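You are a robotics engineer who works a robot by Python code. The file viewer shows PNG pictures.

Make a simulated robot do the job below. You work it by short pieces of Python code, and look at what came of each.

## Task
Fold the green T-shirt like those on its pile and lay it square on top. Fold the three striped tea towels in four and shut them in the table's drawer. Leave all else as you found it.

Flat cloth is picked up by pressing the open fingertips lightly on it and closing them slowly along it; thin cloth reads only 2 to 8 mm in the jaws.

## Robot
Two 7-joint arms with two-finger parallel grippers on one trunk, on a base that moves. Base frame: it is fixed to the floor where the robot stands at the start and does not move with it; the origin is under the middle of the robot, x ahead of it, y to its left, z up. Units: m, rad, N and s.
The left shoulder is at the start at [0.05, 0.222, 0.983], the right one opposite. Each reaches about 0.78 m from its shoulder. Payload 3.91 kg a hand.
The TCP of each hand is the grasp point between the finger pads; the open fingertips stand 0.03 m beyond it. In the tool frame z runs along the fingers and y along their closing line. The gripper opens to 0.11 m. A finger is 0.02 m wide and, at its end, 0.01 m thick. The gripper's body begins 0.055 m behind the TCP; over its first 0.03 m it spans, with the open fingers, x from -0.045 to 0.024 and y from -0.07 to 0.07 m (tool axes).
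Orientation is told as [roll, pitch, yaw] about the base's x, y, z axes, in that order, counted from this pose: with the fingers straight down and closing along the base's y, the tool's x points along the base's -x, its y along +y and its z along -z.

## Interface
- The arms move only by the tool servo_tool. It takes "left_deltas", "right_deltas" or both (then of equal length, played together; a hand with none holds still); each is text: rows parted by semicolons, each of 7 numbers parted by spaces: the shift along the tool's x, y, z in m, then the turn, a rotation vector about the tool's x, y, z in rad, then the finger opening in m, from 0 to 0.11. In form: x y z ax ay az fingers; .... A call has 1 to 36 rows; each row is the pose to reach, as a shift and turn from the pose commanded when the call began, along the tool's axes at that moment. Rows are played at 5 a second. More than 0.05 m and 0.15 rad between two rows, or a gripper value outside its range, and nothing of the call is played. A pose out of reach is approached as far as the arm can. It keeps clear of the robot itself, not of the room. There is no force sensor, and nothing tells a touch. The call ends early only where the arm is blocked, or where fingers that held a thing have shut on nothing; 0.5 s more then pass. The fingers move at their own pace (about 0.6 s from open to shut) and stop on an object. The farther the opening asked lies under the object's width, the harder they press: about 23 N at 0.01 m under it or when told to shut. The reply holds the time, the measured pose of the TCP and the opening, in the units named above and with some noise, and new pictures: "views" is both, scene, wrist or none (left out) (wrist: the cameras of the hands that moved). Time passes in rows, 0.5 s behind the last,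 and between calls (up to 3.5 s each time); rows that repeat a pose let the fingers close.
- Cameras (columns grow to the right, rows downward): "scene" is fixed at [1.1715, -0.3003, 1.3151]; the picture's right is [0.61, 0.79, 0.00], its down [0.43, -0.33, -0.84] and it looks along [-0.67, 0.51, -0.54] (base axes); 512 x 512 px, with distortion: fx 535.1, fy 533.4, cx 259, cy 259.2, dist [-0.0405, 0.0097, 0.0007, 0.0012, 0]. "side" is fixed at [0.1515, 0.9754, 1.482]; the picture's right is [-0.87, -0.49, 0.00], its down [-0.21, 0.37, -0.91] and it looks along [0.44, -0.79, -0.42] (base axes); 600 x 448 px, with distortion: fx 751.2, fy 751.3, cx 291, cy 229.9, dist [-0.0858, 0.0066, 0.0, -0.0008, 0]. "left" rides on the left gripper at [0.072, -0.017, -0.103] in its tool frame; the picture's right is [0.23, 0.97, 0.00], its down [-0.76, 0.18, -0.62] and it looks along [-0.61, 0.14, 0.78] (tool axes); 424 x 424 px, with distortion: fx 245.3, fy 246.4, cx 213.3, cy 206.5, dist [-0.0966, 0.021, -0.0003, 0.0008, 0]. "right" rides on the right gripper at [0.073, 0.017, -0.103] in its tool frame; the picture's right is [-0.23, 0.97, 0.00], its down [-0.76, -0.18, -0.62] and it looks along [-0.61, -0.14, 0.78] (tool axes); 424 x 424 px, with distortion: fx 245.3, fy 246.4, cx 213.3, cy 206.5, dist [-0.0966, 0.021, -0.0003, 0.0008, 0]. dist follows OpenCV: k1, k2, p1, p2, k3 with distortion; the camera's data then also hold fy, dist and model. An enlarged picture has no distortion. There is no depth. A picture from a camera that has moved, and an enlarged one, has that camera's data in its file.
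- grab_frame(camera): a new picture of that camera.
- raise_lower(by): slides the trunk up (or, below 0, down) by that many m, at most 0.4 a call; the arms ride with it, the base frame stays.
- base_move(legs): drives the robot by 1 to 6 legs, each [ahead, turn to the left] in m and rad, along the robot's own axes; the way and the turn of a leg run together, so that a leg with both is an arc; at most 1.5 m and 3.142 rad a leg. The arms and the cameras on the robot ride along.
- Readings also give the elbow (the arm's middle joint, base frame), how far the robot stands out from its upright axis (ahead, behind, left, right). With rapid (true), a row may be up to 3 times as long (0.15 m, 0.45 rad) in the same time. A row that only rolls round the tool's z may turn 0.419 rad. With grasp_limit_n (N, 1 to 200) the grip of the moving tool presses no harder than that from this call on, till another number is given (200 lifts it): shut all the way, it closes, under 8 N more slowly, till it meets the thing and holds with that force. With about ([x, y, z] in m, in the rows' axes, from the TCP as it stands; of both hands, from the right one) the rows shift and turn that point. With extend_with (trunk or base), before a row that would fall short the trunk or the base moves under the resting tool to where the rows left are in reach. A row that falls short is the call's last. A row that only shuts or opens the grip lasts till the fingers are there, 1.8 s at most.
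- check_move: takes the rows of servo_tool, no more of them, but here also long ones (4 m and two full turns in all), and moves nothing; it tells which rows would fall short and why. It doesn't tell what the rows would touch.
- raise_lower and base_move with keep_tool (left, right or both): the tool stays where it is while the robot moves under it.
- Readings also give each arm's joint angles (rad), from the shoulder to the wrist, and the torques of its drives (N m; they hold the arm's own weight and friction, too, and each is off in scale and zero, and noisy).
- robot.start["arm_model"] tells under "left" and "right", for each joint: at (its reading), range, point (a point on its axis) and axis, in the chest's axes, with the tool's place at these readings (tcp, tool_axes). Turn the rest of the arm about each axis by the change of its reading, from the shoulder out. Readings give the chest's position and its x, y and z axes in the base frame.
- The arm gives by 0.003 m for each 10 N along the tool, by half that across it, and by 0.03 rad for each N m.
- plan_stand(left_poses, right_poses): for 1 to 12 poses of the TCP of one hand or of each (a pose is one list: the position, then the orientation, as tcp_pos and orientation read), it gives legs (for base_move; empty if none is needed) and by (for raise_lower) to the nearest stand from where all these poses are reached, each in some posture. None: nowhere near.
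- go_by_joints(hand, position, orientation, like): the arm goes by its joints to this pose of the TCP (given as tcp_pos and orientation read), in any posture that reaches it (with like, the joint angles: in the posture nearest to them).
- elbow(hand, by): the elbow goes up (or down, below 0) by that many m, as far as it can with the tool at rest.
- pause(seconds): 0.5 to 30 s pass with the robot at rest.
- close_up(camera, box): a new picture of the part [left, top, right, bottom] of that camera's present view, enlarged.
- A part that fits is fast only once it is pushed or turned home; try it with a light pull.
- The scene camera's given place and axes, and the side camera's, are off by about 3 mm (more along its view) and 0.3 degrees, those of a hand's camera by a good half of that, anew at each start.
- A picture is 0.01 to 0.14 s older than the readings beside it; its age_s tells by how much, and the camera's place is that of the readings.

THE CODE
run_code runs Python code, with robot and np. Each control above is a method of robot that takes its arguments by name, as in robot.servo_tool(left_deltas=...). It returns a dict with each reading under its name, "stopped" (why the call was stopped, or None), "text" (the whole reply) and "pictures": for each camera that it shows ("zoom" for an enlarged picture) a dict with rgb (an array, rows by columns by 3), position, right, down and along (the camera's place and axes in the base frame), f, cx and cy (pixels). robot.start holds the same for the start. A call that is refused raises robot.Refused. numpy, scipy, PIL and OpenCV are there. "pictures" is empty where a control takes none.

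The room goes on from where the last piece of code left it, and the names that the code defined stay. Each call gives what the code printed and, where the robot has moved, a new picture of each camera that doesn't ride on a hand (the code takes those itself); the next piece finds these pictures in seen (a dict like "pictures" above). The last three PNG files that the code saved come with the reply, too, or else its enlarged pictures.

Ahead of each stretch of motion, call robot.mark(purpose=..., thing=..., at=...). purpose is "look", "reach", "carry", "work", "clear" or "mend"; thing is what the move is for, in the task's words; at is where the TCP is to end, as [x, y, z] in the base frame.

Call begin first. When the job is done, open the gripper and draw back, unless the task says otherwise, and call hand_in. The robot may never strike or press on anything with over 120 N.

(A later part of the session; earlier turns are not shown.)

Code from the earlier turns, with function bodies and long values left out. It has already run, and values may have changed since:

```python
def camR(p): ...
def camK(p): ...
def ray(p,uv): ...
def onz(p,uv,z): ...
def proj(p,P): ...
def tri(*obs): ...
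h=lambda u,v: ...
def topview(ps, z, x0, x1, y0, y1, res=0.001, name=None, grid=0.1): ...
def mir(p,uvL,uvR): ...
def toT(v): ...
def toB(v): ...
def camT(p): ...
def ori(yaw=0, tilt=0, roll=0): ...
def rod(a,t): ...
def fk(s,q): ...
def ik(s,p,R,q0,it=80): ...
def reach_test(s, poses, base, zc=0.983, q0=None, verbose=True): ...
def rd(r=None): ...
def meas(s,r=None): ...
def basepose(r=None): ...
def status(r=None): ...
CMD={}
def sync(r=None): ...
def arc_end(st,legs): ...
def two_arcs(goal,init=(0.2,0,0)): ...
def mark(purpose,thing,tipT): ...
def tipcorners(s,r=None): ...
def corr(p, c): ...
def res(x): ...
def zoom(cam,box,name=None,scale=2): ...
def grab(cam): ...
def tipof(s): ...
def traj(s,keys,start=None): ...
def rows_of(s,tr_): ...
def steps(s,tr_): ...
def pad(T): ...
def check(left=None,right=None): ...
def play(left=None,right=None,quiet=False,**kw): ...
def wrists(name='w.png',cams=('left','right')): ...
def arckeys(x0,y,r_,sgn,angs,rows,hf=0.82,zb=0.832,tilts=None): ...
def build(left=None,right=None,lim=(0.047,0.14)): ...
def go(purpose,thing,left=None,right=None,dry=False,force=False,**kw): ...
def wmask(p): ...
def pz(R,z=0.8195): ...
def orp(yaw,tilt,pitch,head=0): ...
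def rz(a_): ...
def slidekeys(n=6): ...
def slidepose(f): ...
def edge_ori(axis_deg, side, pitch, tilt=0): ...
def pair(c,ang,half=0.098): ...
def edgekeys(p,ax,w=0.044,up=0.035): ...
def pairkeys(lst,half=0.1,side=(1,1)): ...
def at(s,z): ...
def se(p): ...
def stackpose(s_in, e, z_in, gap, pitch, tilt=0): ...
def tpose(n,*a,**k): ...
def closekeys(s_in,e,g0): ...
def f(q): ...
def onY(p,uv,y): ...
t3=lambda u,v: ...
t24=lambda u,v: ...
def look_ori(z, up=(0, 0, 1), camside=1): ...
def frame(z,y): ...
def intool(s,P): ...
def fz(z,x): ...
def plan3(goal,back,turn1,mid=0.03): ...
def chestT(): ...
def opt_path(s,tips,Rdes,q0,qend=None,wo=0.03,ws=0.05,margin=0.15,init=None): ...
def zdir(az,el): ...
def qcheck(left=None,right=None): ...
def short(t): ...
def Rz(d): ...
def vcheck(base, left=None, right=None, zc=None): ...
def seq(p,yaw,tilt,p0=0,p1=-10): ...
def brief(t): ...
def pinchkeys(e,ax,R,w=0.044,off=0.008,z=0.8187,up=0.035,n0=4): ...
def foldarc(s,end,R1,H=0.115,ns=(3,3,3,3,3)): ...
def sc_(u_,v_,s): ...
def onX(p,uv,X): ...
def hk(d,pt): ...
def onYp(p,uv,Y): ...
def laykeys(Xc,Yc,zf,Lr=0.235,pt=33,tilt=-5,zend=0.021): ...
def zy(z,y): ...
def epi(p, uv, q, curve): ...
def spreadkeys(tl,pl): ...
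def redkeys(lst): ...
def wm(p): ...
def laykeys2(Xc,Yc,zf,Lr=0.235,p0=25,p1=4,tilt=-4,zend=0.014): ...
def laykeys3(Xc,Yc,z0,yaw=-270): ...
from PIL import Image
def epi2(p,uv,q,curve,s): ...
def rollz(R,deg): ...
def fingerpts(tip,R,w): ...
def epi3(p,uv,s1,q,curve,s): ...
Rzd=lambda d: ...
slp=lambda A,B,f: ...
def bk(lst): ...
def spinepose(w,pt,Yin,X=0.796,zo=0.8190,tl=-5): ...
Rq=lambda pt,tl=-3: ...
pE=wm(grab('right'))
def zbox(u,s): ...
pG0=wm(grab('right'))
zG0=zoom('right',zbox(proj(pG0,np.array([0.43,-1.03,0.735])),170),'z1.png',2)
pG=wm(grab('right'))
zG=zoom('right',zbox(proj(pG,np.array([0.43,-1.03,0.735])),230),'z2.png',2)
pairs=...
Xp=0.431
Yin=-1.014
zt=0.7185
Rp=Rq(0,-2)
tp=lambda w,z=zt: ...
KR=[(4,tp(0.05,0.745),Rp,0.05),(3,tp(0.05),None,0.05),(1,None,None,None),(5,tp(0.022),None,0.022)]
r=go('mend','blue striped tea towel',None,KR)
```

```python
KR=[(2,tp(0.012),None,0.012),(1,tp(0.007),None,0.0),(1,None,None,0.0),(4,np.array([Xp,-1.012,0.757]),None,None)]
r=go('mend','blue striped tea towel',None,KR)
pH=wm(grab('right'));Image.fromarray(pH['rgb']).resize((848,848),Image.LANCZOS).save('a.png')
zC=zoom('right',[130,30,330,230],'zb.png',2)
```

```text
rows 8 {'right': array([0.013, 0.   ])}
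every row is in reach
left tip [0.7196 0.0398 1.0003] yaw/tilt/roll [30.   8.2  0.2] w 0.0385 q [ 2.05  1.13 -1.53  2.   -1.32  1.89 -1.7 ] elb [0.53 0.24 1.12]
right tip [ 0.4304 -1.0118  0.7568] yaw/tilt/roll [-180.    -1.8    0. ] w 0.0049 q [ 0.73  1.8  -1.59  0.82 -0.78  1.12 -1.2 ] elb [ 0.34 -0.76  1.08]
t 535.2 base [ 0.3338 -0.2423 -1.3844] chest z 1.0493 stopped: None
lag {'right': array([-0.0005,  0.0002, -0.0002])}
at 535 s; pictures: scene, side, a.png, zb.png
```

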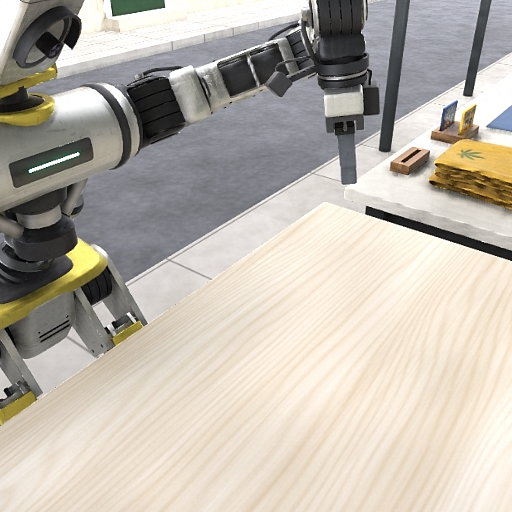

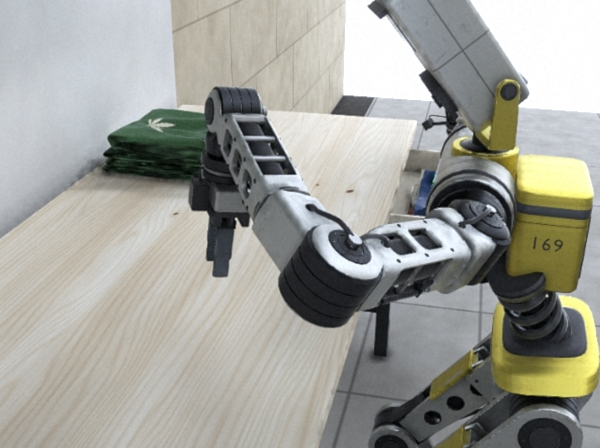

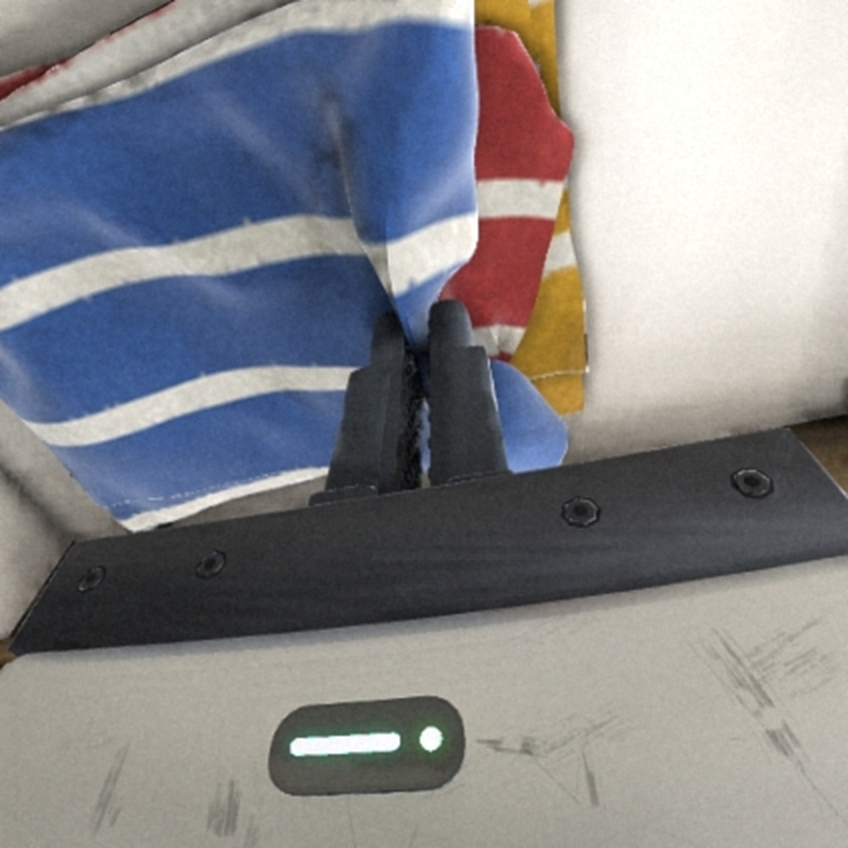

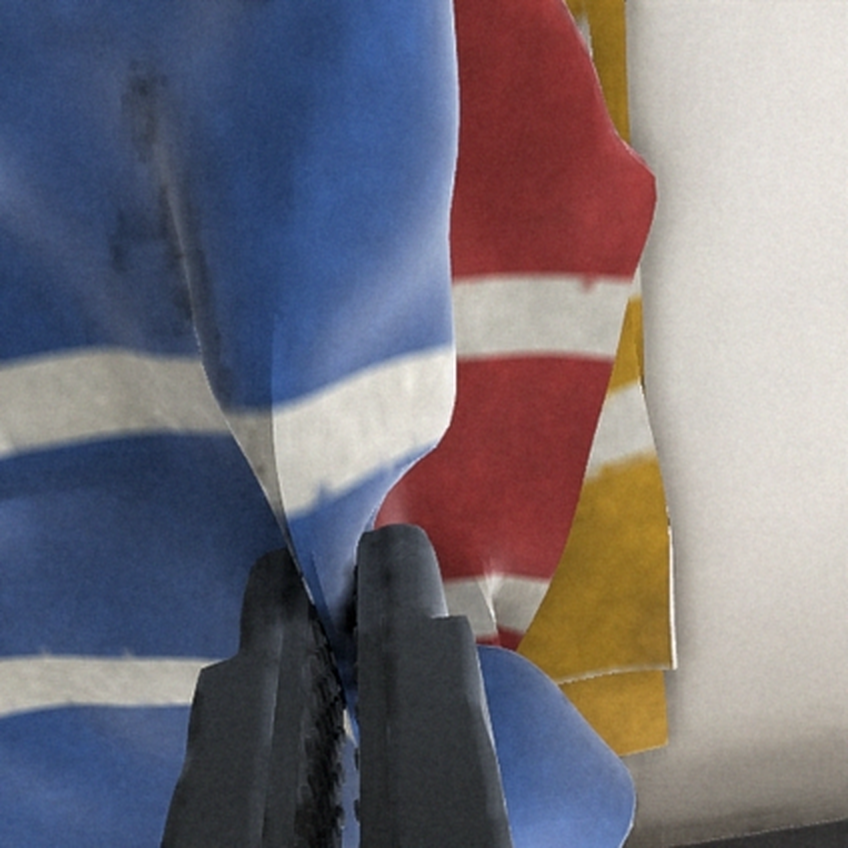

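```python
KR=[(5,np.array([Xp,-0.985,0.81]),Rq(0,-2),None)]
r=go('mend','blue striped tea towel',None,KR)
pH=wm(grab('right'));Image.fromarray(pH['rgb']).resize((848,848),Image.LANCZOS).save('a.png')
```

```text
rows 5 {'right': array([0.018, 0.   ])}
every row is in reach
left tip [0.7196 0.0399 1.0002] yaw/tilt/roll [30.   8.2  0.2] w 0.0385 q [ 2.05  1.13 -1.53  2.   -1.32  1.89 -1.7 ] elb [0.53 0.24 1.12]
right tip [ 0.4304 -0.9846  0.81  ] yaw/tilt/roll [-180.    -2.1   -0.1] w 0.0049 q [ 0.74  2.   -1.46  1.09 -0.9   1.16 -1.06] elb [ 0.3  -0.74  1.13]
t 536.5 base [ 0.3338 -0.2423 -1.3844] chest z 1.0501 stopped: None
lag {'right': array([-0.0006,  0.0003,  0.    ])}
at 537 s; pictures: scene, side, a.png
```

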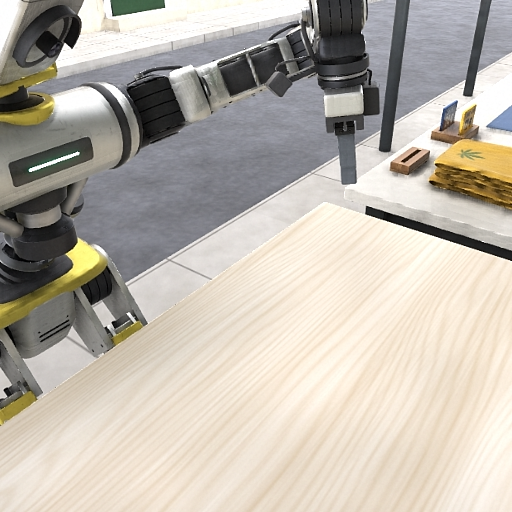

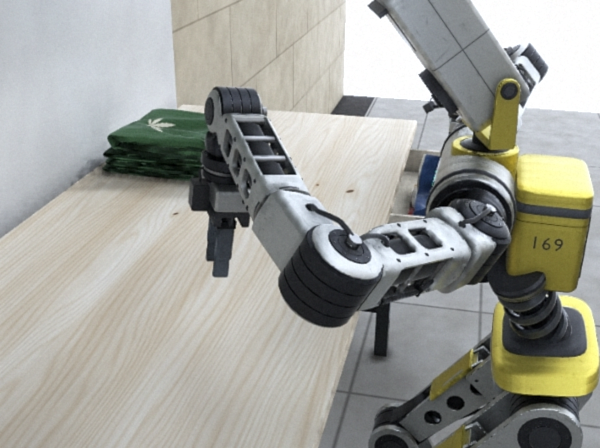

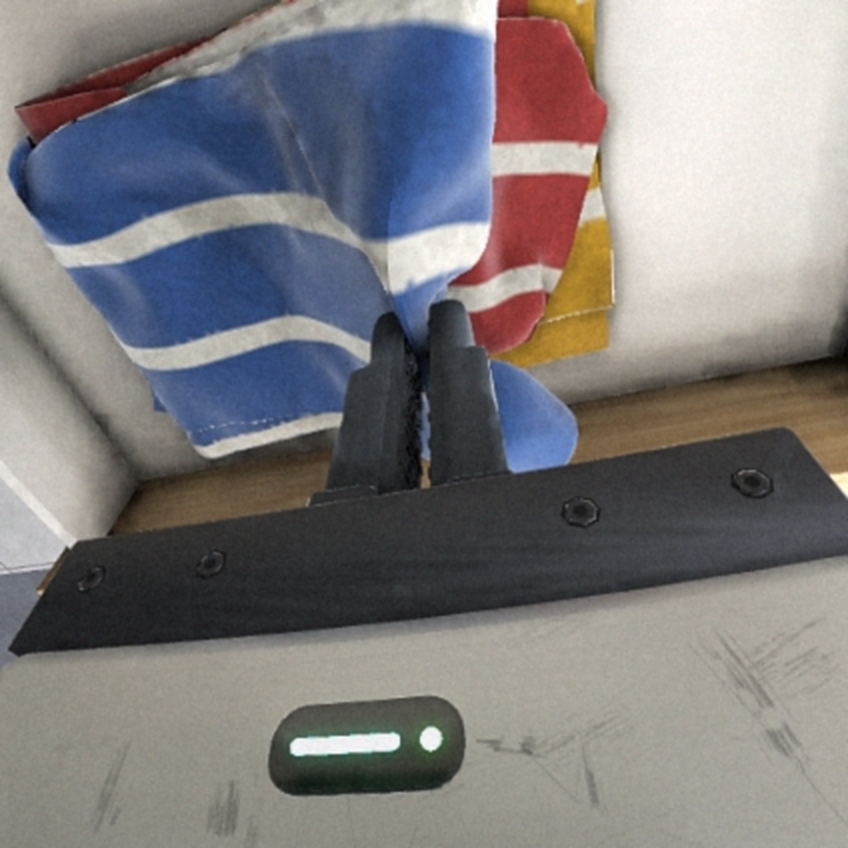

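```python
def parkkeys(Yp,tl,pt):
    Rk=orp(-90,tl,pt);tipk=np.array([0.548,Yp,0.832])
    K=[(4,np.array([Xp,-0.915,0.895]),Rq(2,-2),None),(4,np.array([0.44,-0.86,0.99]),ori(-170,-2),None),(4,np.array([0.49,-0.85,1.075]),ori(-150,2),None),
       (6,np.array([0.68,Yp,1.10]),orp(-105,tl*0.6,8),None),(4,np.array([0.79,Yp,1.075]),orp(-90,tl*0.6,16),None),(2,np.array([0.77,Yp,1.035]),orp(-90,tl*0.6,20),None),
       (4,np.array([0.68,Yp,1.0]),orp(-90,tl*0.8,30),None),(3,np.array([0.605,Yp,0.92]),orp(-90,tl,pt-8),None),(4,tipk,Rk,None)]
    Kr=[(1,None,None,0.026),(1,None,None,0.03),(3,tipk-Rk[:,2]*0.045,None,None),(4,tipk-Rk[:,2]*0.05+[-0.03,0,0.04],orp(-90,tl,pt-20),0.05)]
    return K,Kr
for Yp,tl,pt in [(-0.85,10,50),(-0.85,0,50),(-0.80,0,50),(-0.9,15,55),(-0.85,15,60)]:
    K,Kr=parkkeys(Yp,tl,pt);n,t=qcheck(None,K+Kr);print(Yp,tl,pt,n,brief(short(t)))
```

```text
-0.85 10 50 44 right hand would fall short: row 34..36 (row 34: joint 2, 7 at its end; short by 0.023 m and 0.122 rad
-0.85 0 50 45 every row is in reach
-0.8 0 50 45 right hand would fall short: row 34..36 (row 34: joint 2, 7 at its end; short by 0.019 m and 0.07 rad
-0.9 15 55 44 right hand would fall short: row 35..36 (row 35: joint 2, 7 at its end; short by 0.006 m and 0.035 rad
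-0.85 15 60 45 right hand would fall short: row 32..36 (row 32: joint 2, 7 at its end; short by 0.011 m and 0.0 rad
at 537 s; pictures: scene, side
```

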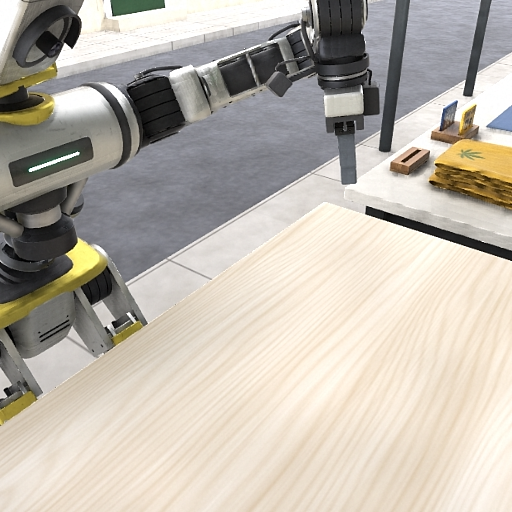

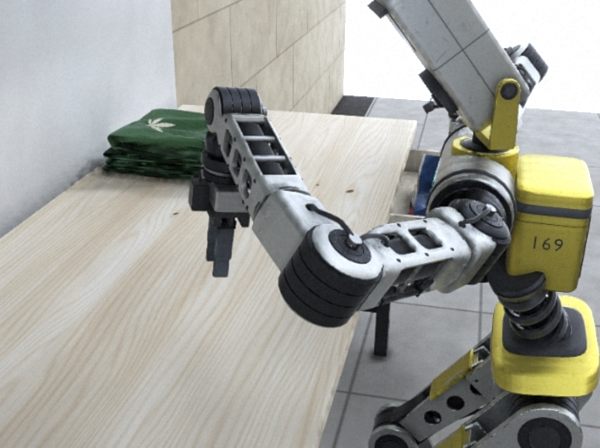

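```python
K,Kr=parkkeys(-0.87,-4,48)
K[0]=(4,np.array([Xp,-0.91,0.895]),Rq(2,-2),None);K[1]=(4,np.array([0.438,-0.845,0.98]),ori(-170,-2),None)
n,t=qcheck(None,K+Kr);print(t)
if 'every' in t:
    r=go('mend','blue striped tea towel',None,K[:5])
    zs1=zoom('side',[250,20,450,200],'zs.png',2)
    pH=wm(grab('right'));Image.fromarray(pH['rgb']).resize((848,848),Image.LANCZOS).save('a.png')
```

```text
right hand would fall short: row 18 (row 18: the arm is stretched; short by 0.01 m and 0.017 rad; another posture of the arm reaches the last pose; with extend_with the robot looks for a place from which the rows are in reach)
at 537 s; pictures: scene, side
```

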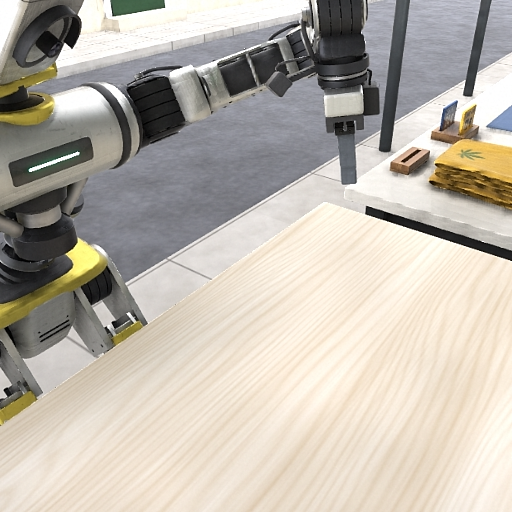

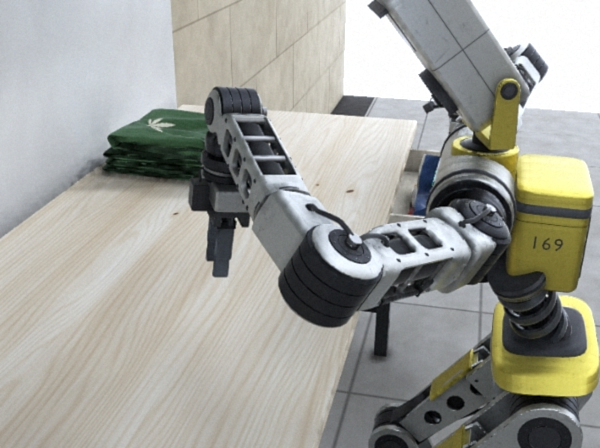

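```python
Yp=-0.86
K,Kr=parkkeys(Yp,-3,48)
K[0]=(4,np.array([Xp,-0.91,0.895]),Rq(2,-2),None);K[1]=(4,np.array([0.438,-0.845,0.98]),ori(-170,-2),None)
K[3]=(6,np.array([0.68,Yp,1.10]),orp(-105,4,14),None);K[4]=(4,np.array([0.79,Yp,1.078]),orp(-90,4,24),None);K[5]=(2,np.array([0.77,Yp,1.038]),orp(-90,3,25),None)
n,t=qcheck(None,K+Kr);print(t)
if 'every' in t:
    r=go('mend','blue striped tea towel',None,K[:5])
    zs1=zoom('side',[200,20,420,200],'zs.png',2)
    pH=wm(grab('right'));Image.fromarray(pH['rgb']).resize((848,848),Image.LANCZOS).save('a.png')
```

```text
every row is in reach
rows 23 {'right': array([0.037, 0.121])}
every row is in reach
left tip [0.7196 0.0398 1.0003] yaw/tilt/roll [30.   8.2  0.2] w 0.0385 q [ 2.05  1.13 -1.53  2.   -1.32  1.89 -1.7 ] elb [0.53 0.24 1.12]
right tip [ 0.789  -0.8592  1.0784] yaw/tilt/roll [-91.5   3.5  24.2] w 0.0049 q [-0.38  2.19  0.26  0.88 -0.89  1.38 -2.01] elb [ 0.46 -0.71  1.21]
t 541.8 base [ 0.3338 -0.2423 -1.3844] chest z 1.0503 stopped: None
lag {'right': array([-0.001 ,  0.0007,  0.0004])}
at 543 s; pictures: scene, side, zs.png, a.png
```

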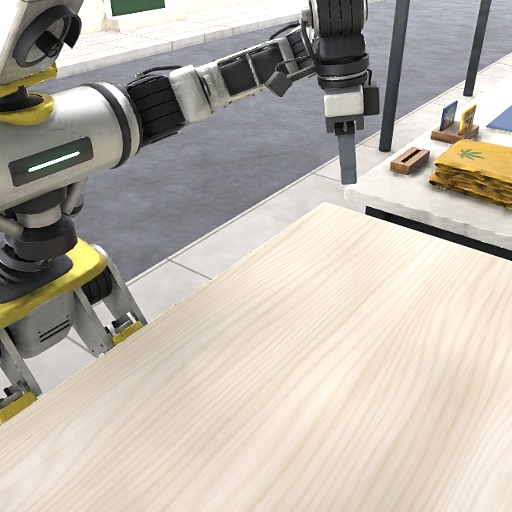

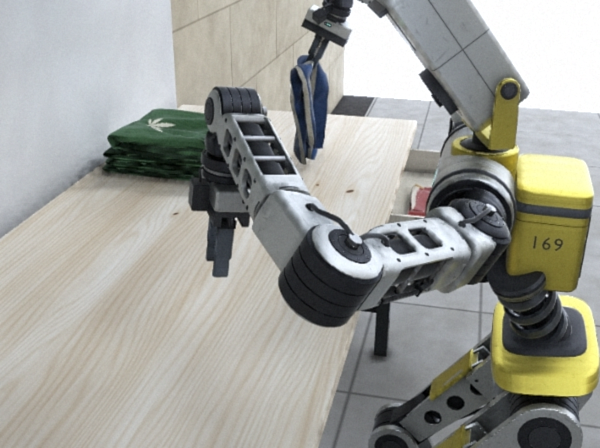

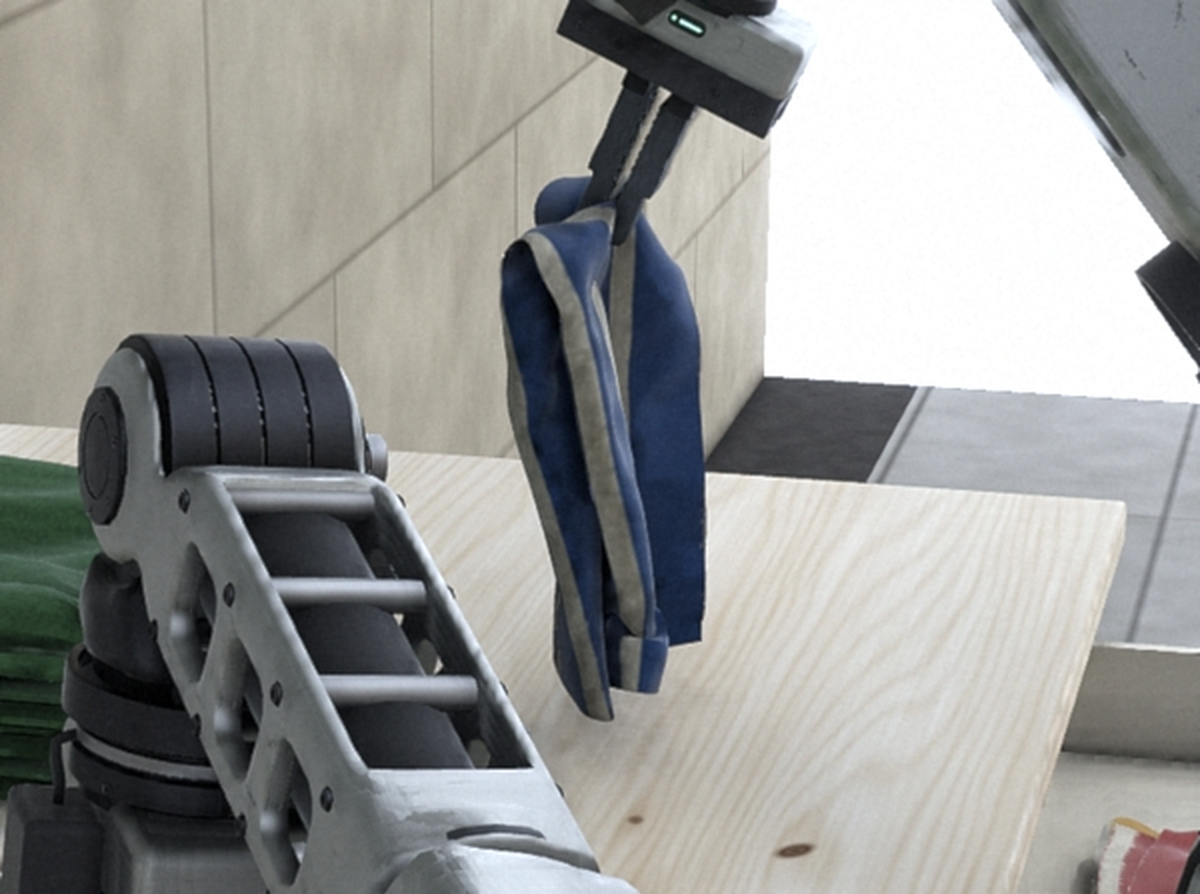

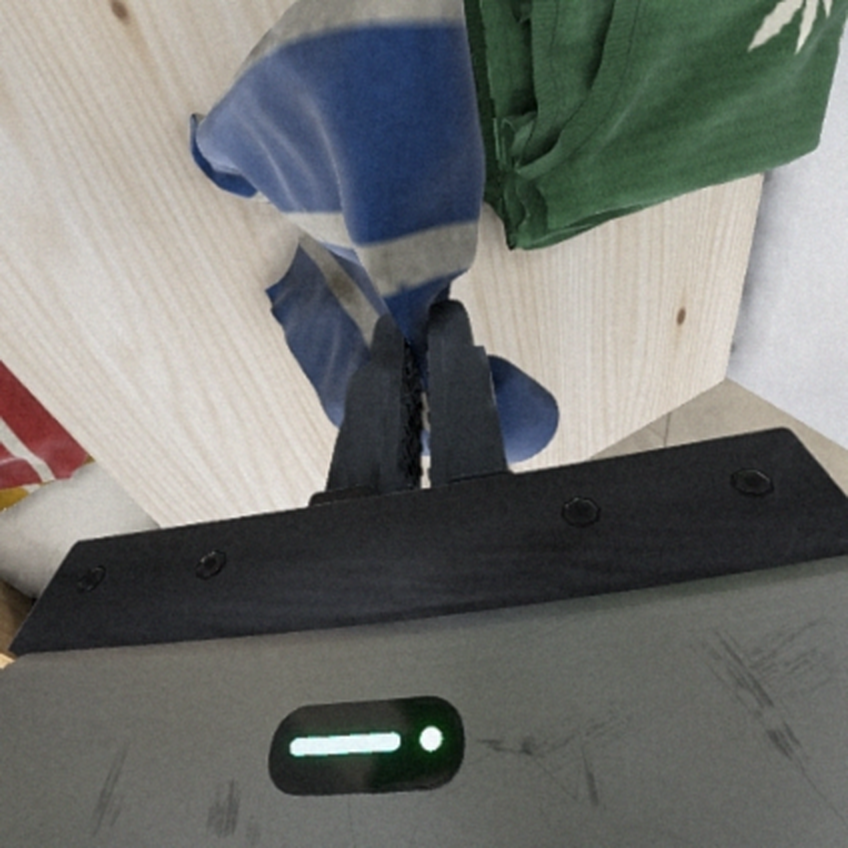

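```python
K2=[(2,np.array([0.775,Yp,1.052]),orp(-90,3,25),None),(4,np.array([0.685,Yp,1.015]),orp(-90,-1,30),None),(4,np.array([0.605,Yp,0.925]),orp(-90,-3,40),None),(4,np.array([0.545,Yp,0.833]),orp(-90,-3,48),None)]
t=qcheck(None,K2)[1];print(t)
r=go('mend','blue striped tea towel',None,K2)
zs1=zoom('side',[280,100,440,220],'zs.png',2)
pH=wm(grab('right'));Image.fromarray(pH['rgb']).resize((848,848),Image.LANCZOS).save('a.png')
```

```text
every row is in reach
rows 14 {'right': array([0.037, 0.046])}
every row is in reach
left tip [0.7195 0.0399 1.0003] yaw/tilt/roll [30.   8.1  0.2] w 0.0385 q [ 2.05  1.13 -1.53  2.   -1.32  1.89 -1.7 ] elb [0.53 0.24 1.12]
right tip [ 0.5445 -0.8588  0.8335] yaw/tilt/roll [-87.7  -2.1  48.1] w 0.0049 q [ 1.49  2.35 -1.8   1.72 -0.75  0.77 -2.71] elb [ 0.18 -0.68  1.06]
t 550.5 base [ 0.3338 -0.2423 -1.3844] chest z 1.0504 stopped: None
lag {'right': array([-0.0005,  0.0011,  0.0005])}
at 551 s; pictures: scene, side, zs.png, a.png
```

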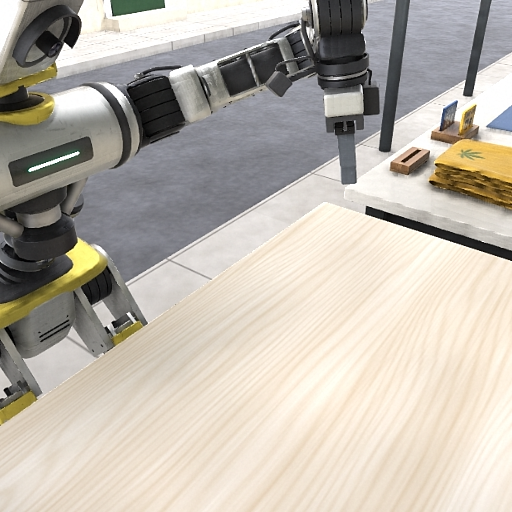

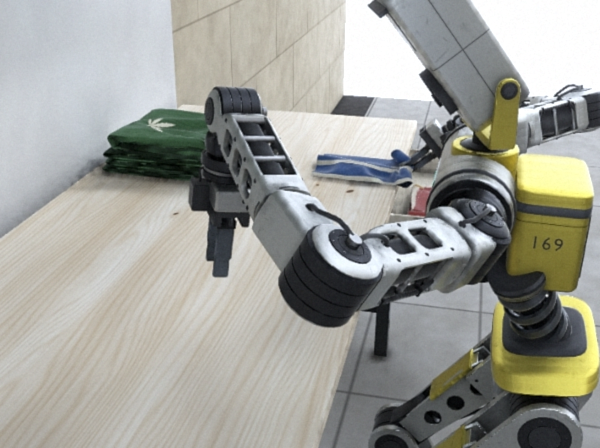

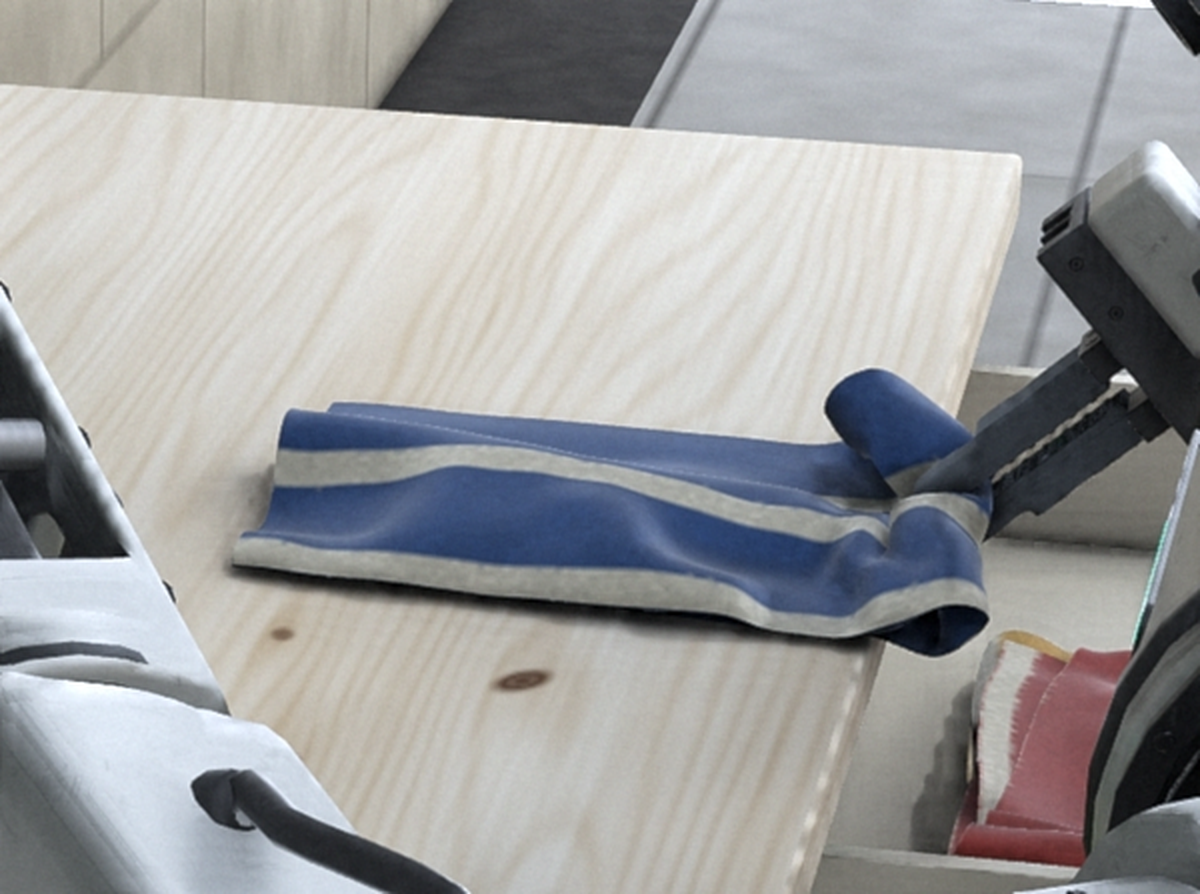

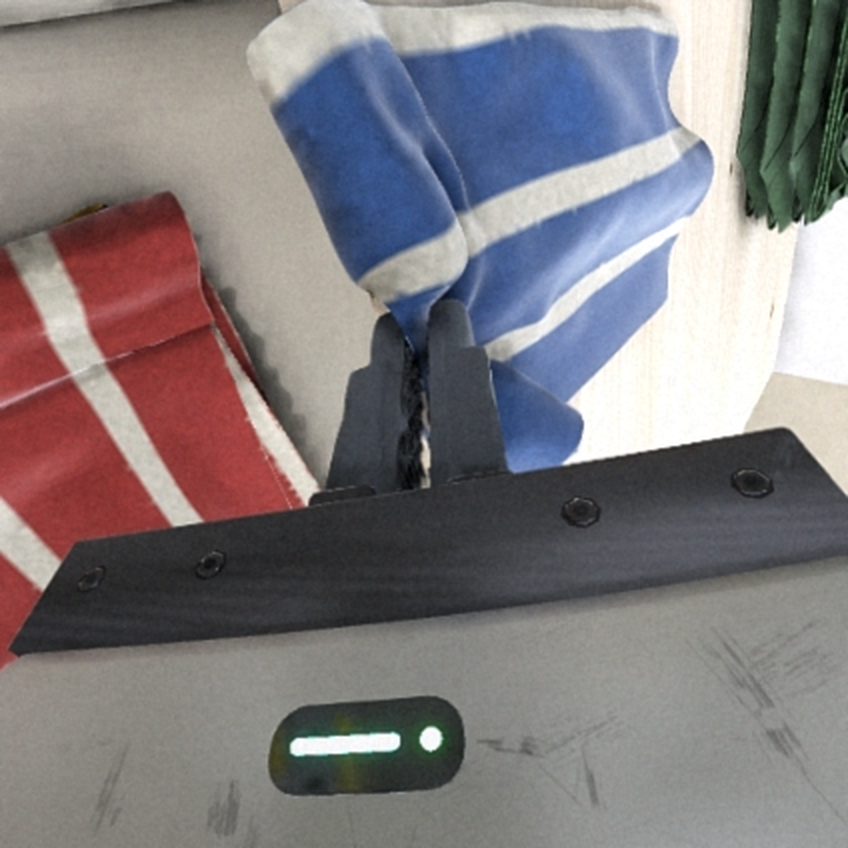

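```python
Rk=CMD['right'][1];tk=tipof('right')
KR=[(1,None,None,0.022),(1,None,None,0.028),(3,tk-Rk[:,2]*0.04,orp(-90,-3,46),None),(7,np.array([0.43,-0.885,0.835]),orp(-90,-3,2),0.07)]
t=qcheck(None,KR)[1];print(t)
r=go('mend','red striped tea towel',None,KR)
zs1=zoom('side',[280,100,440,220],'zs.png',2)
pI=wm(grab('right'));Image.fromarray(pI['rgb']).resize((848,848),Image.LANCZOS).save('a.png')
topview([pI],0.72,0.28,0.6,-1.15,-0.72,res=0.0005,name='tv.png',grid=0.05);
```

```text
every row is in reach
rows 12 {'right': array([0.018, 0.134])}
every row is in reach
left tip [0.7198 0.0398 1.0002] yaw/tilt/roll [30.   8.2  0.2] w 0.0385 q [ 2.05  1.13 -1.53  2.   -1.32  1.89 -1.7 ] elb [0.53 0.24 1.12]
right tip [ 0.4293 -0.8853  0.8345] yaw/tilt/roll [-89.8  -3.1   2. ] w 0.0702 q [ 0.83  2.27 -1.44  1.61 -1.02  1.13 -2.36] elb [ 0.24 -0.7   1.17]
t 553.5 base [ 0.3338 -0.2423 -1.3844] chest z 1.0503 stopped: None
lag {'right': array([-0.0007, -0.0003, -0.0005])}
at 554 s; pictures: scene, side, zs.png, a.png, tv.png
```

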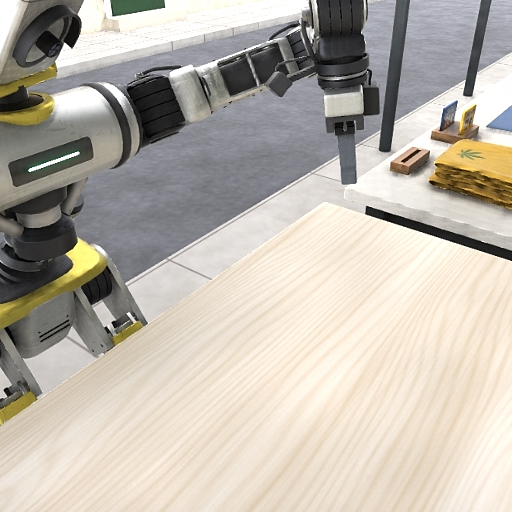

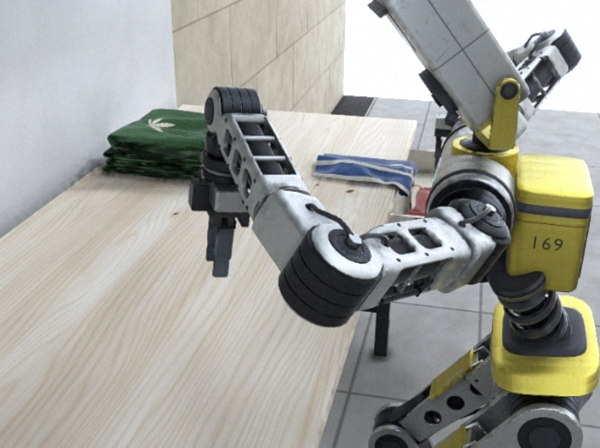

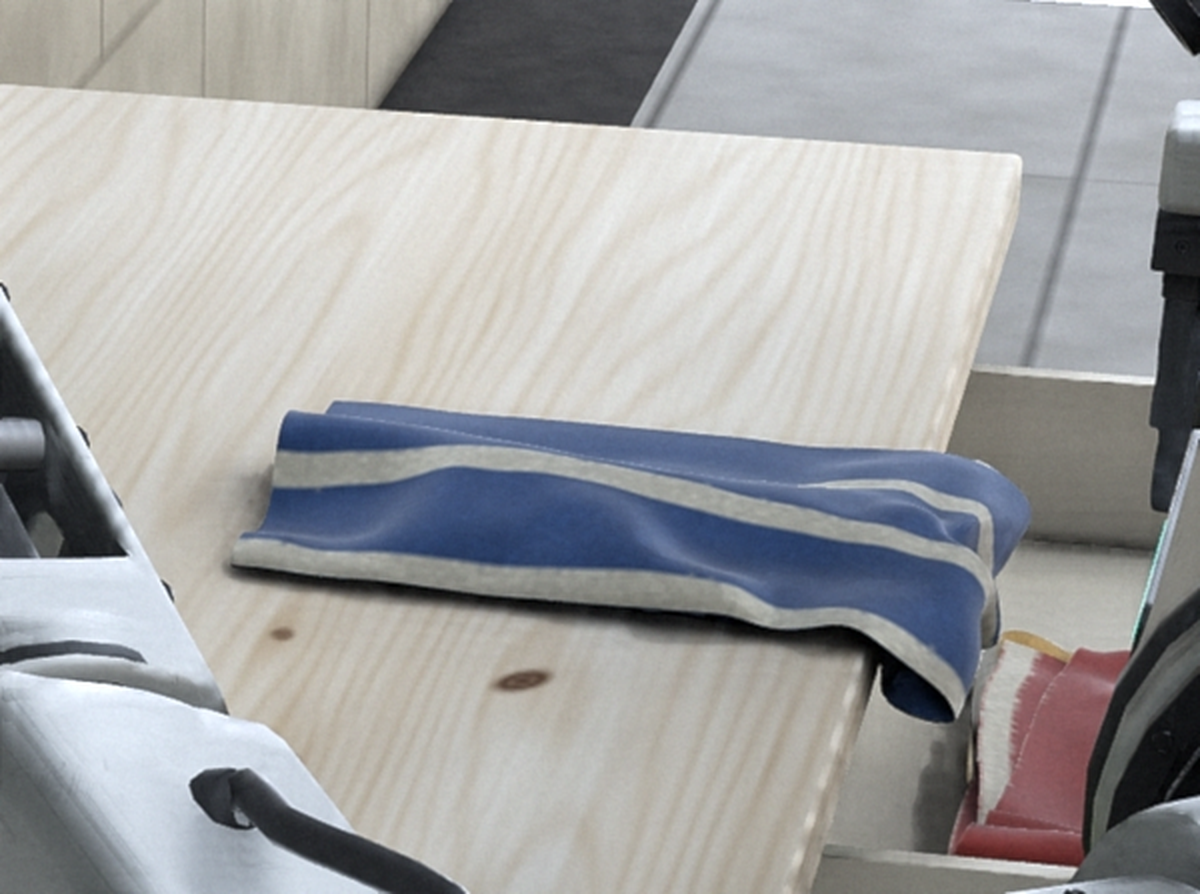

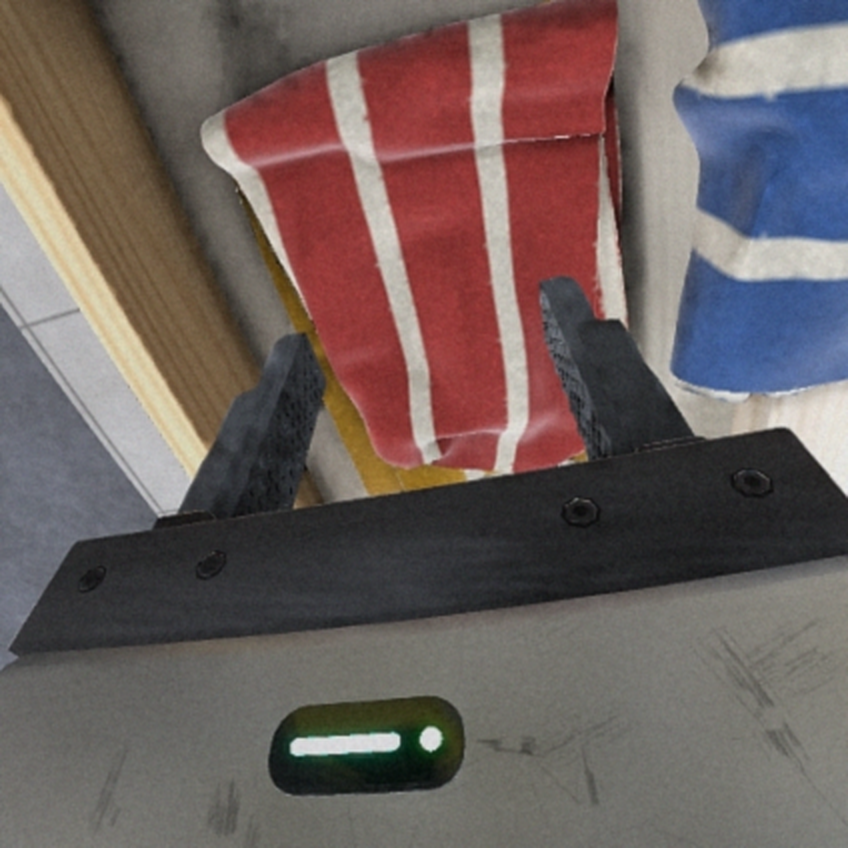

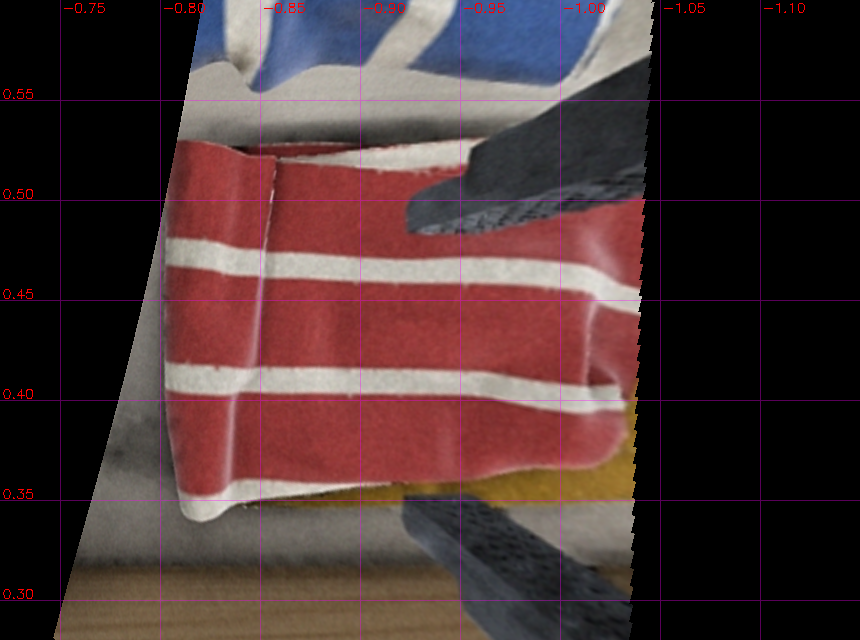

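```python
zI1=zoom('right',[215,0,335,120],'z1.png',2)
zI2=zoom('right',[85,10,215,140],'z2.png',2)
zs2_=zoom('side',[396,178,446,222],'zs.png',2)
```

```text
at 554 s; pictures: z1.png, z2.png, zs.png
```

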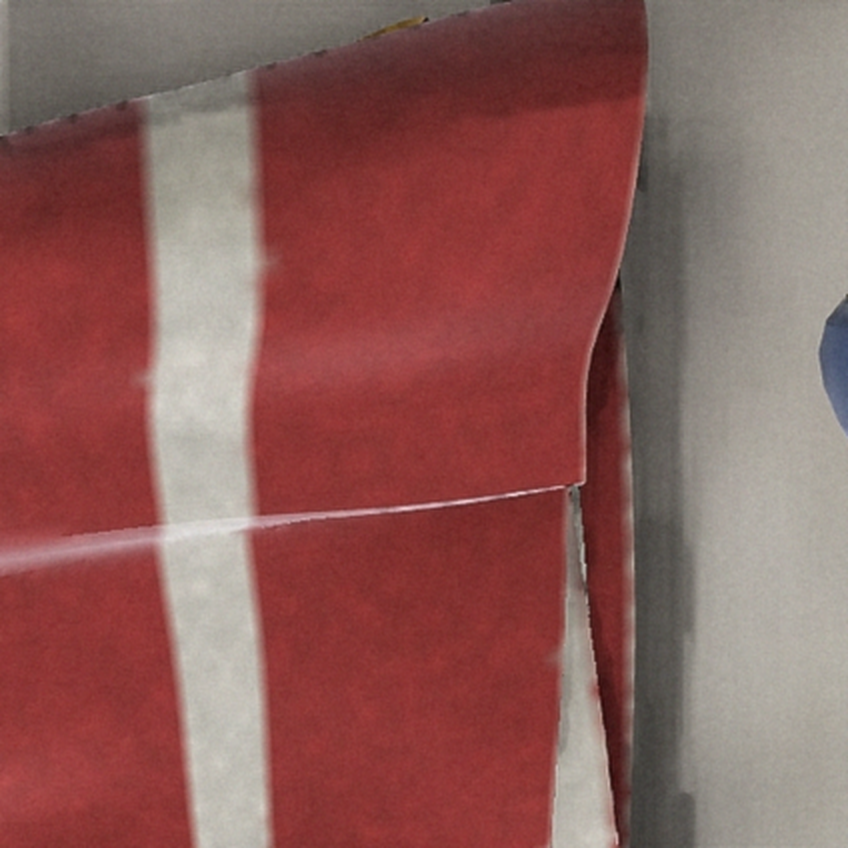

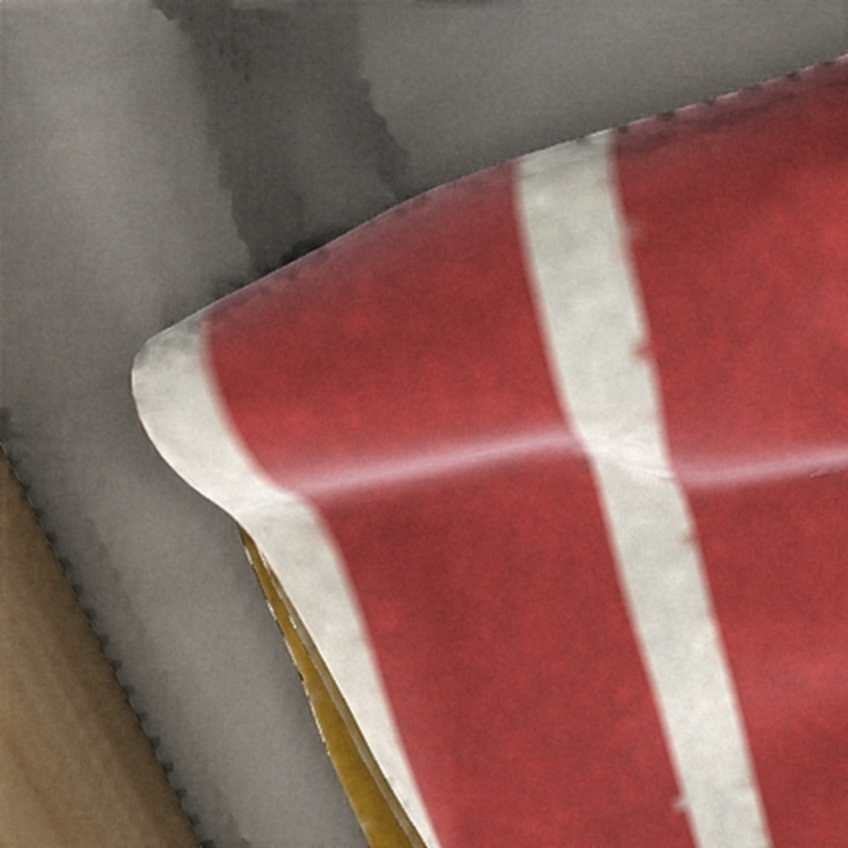

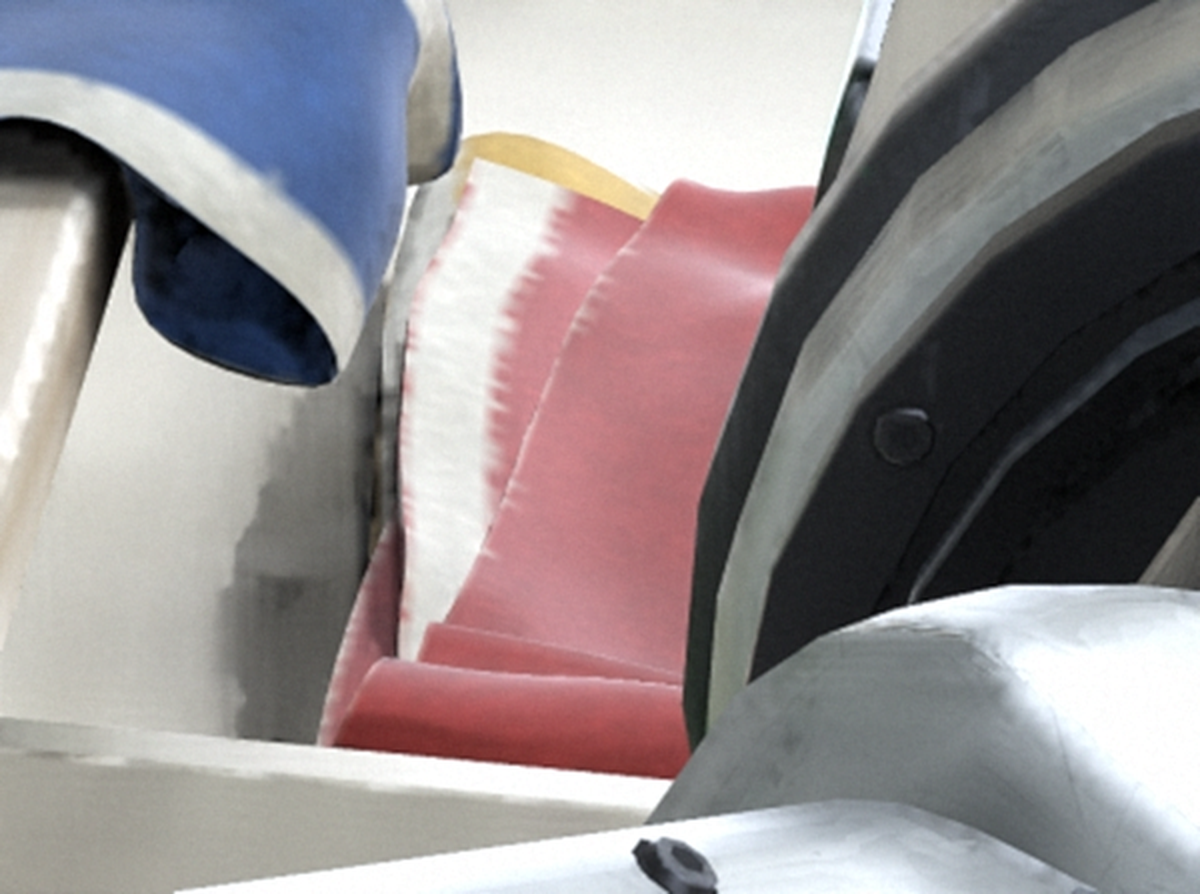

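```python
RS=orp(-90,0,1)
KR=[(4,np.array([0.436,-0.888,0.75]),RS,0.066),(3,np.array([0.436,-0.880,0.7205]),None,None),(6,np.array([0.436,-0.805,0.7205]),None,None),(3,np.array([0.434,-0.80,0.77]),None,None),(5,np.array([0.43,-0.87,0.86]),orp(-90,0,10),0.05)]
t=qcheck(None,KR)[1];print(t)
r=go('mend','red striped tea towel',None,KR)
pI=wm(grab('right'));Image.fromarray(pI['rgb']).resize((848,848),Image.LANCZOS).save('a.png')
topview([pI],0.72,0.28,0.6,-1.15,-0.72,res=0.0005,name='tv.png',grid=0.05);
zs1=zoom('side',[280,100,440,220],'zs.png',2)
```

```text
every row is in reach
rows 21 {'right': array([0.031, 0.039])}
every row is in reach
left tip [0.7196 0.0399 1.0003] yaw/tilt/roll [30.   8.2  0.2] w 0.0385 q [ 2.05  1.13 -1.53  2.   -1.32  1.89 -1.7 ] elb [0.53 0.24 1.12]
right tip [ 0.4292 -0.8698  0.8605] yaw/tilt/roll [-89.7  -0.   10. ] w 0.0499 q [ 0.9   2.42 -1.45  1.75 -0.98  1.04 -2.4 ] elb [ 0.21 -0.67  1.18]
t 558.1 base [ 0.3338 -0.2423 -1.3844] chest z 1.0499 stopped: None
lag {'right': array([-0.0008,  0.0001,  0.0005])}
at 558 s; pictures: scene, side, a.png, tv.png, zs.png
```

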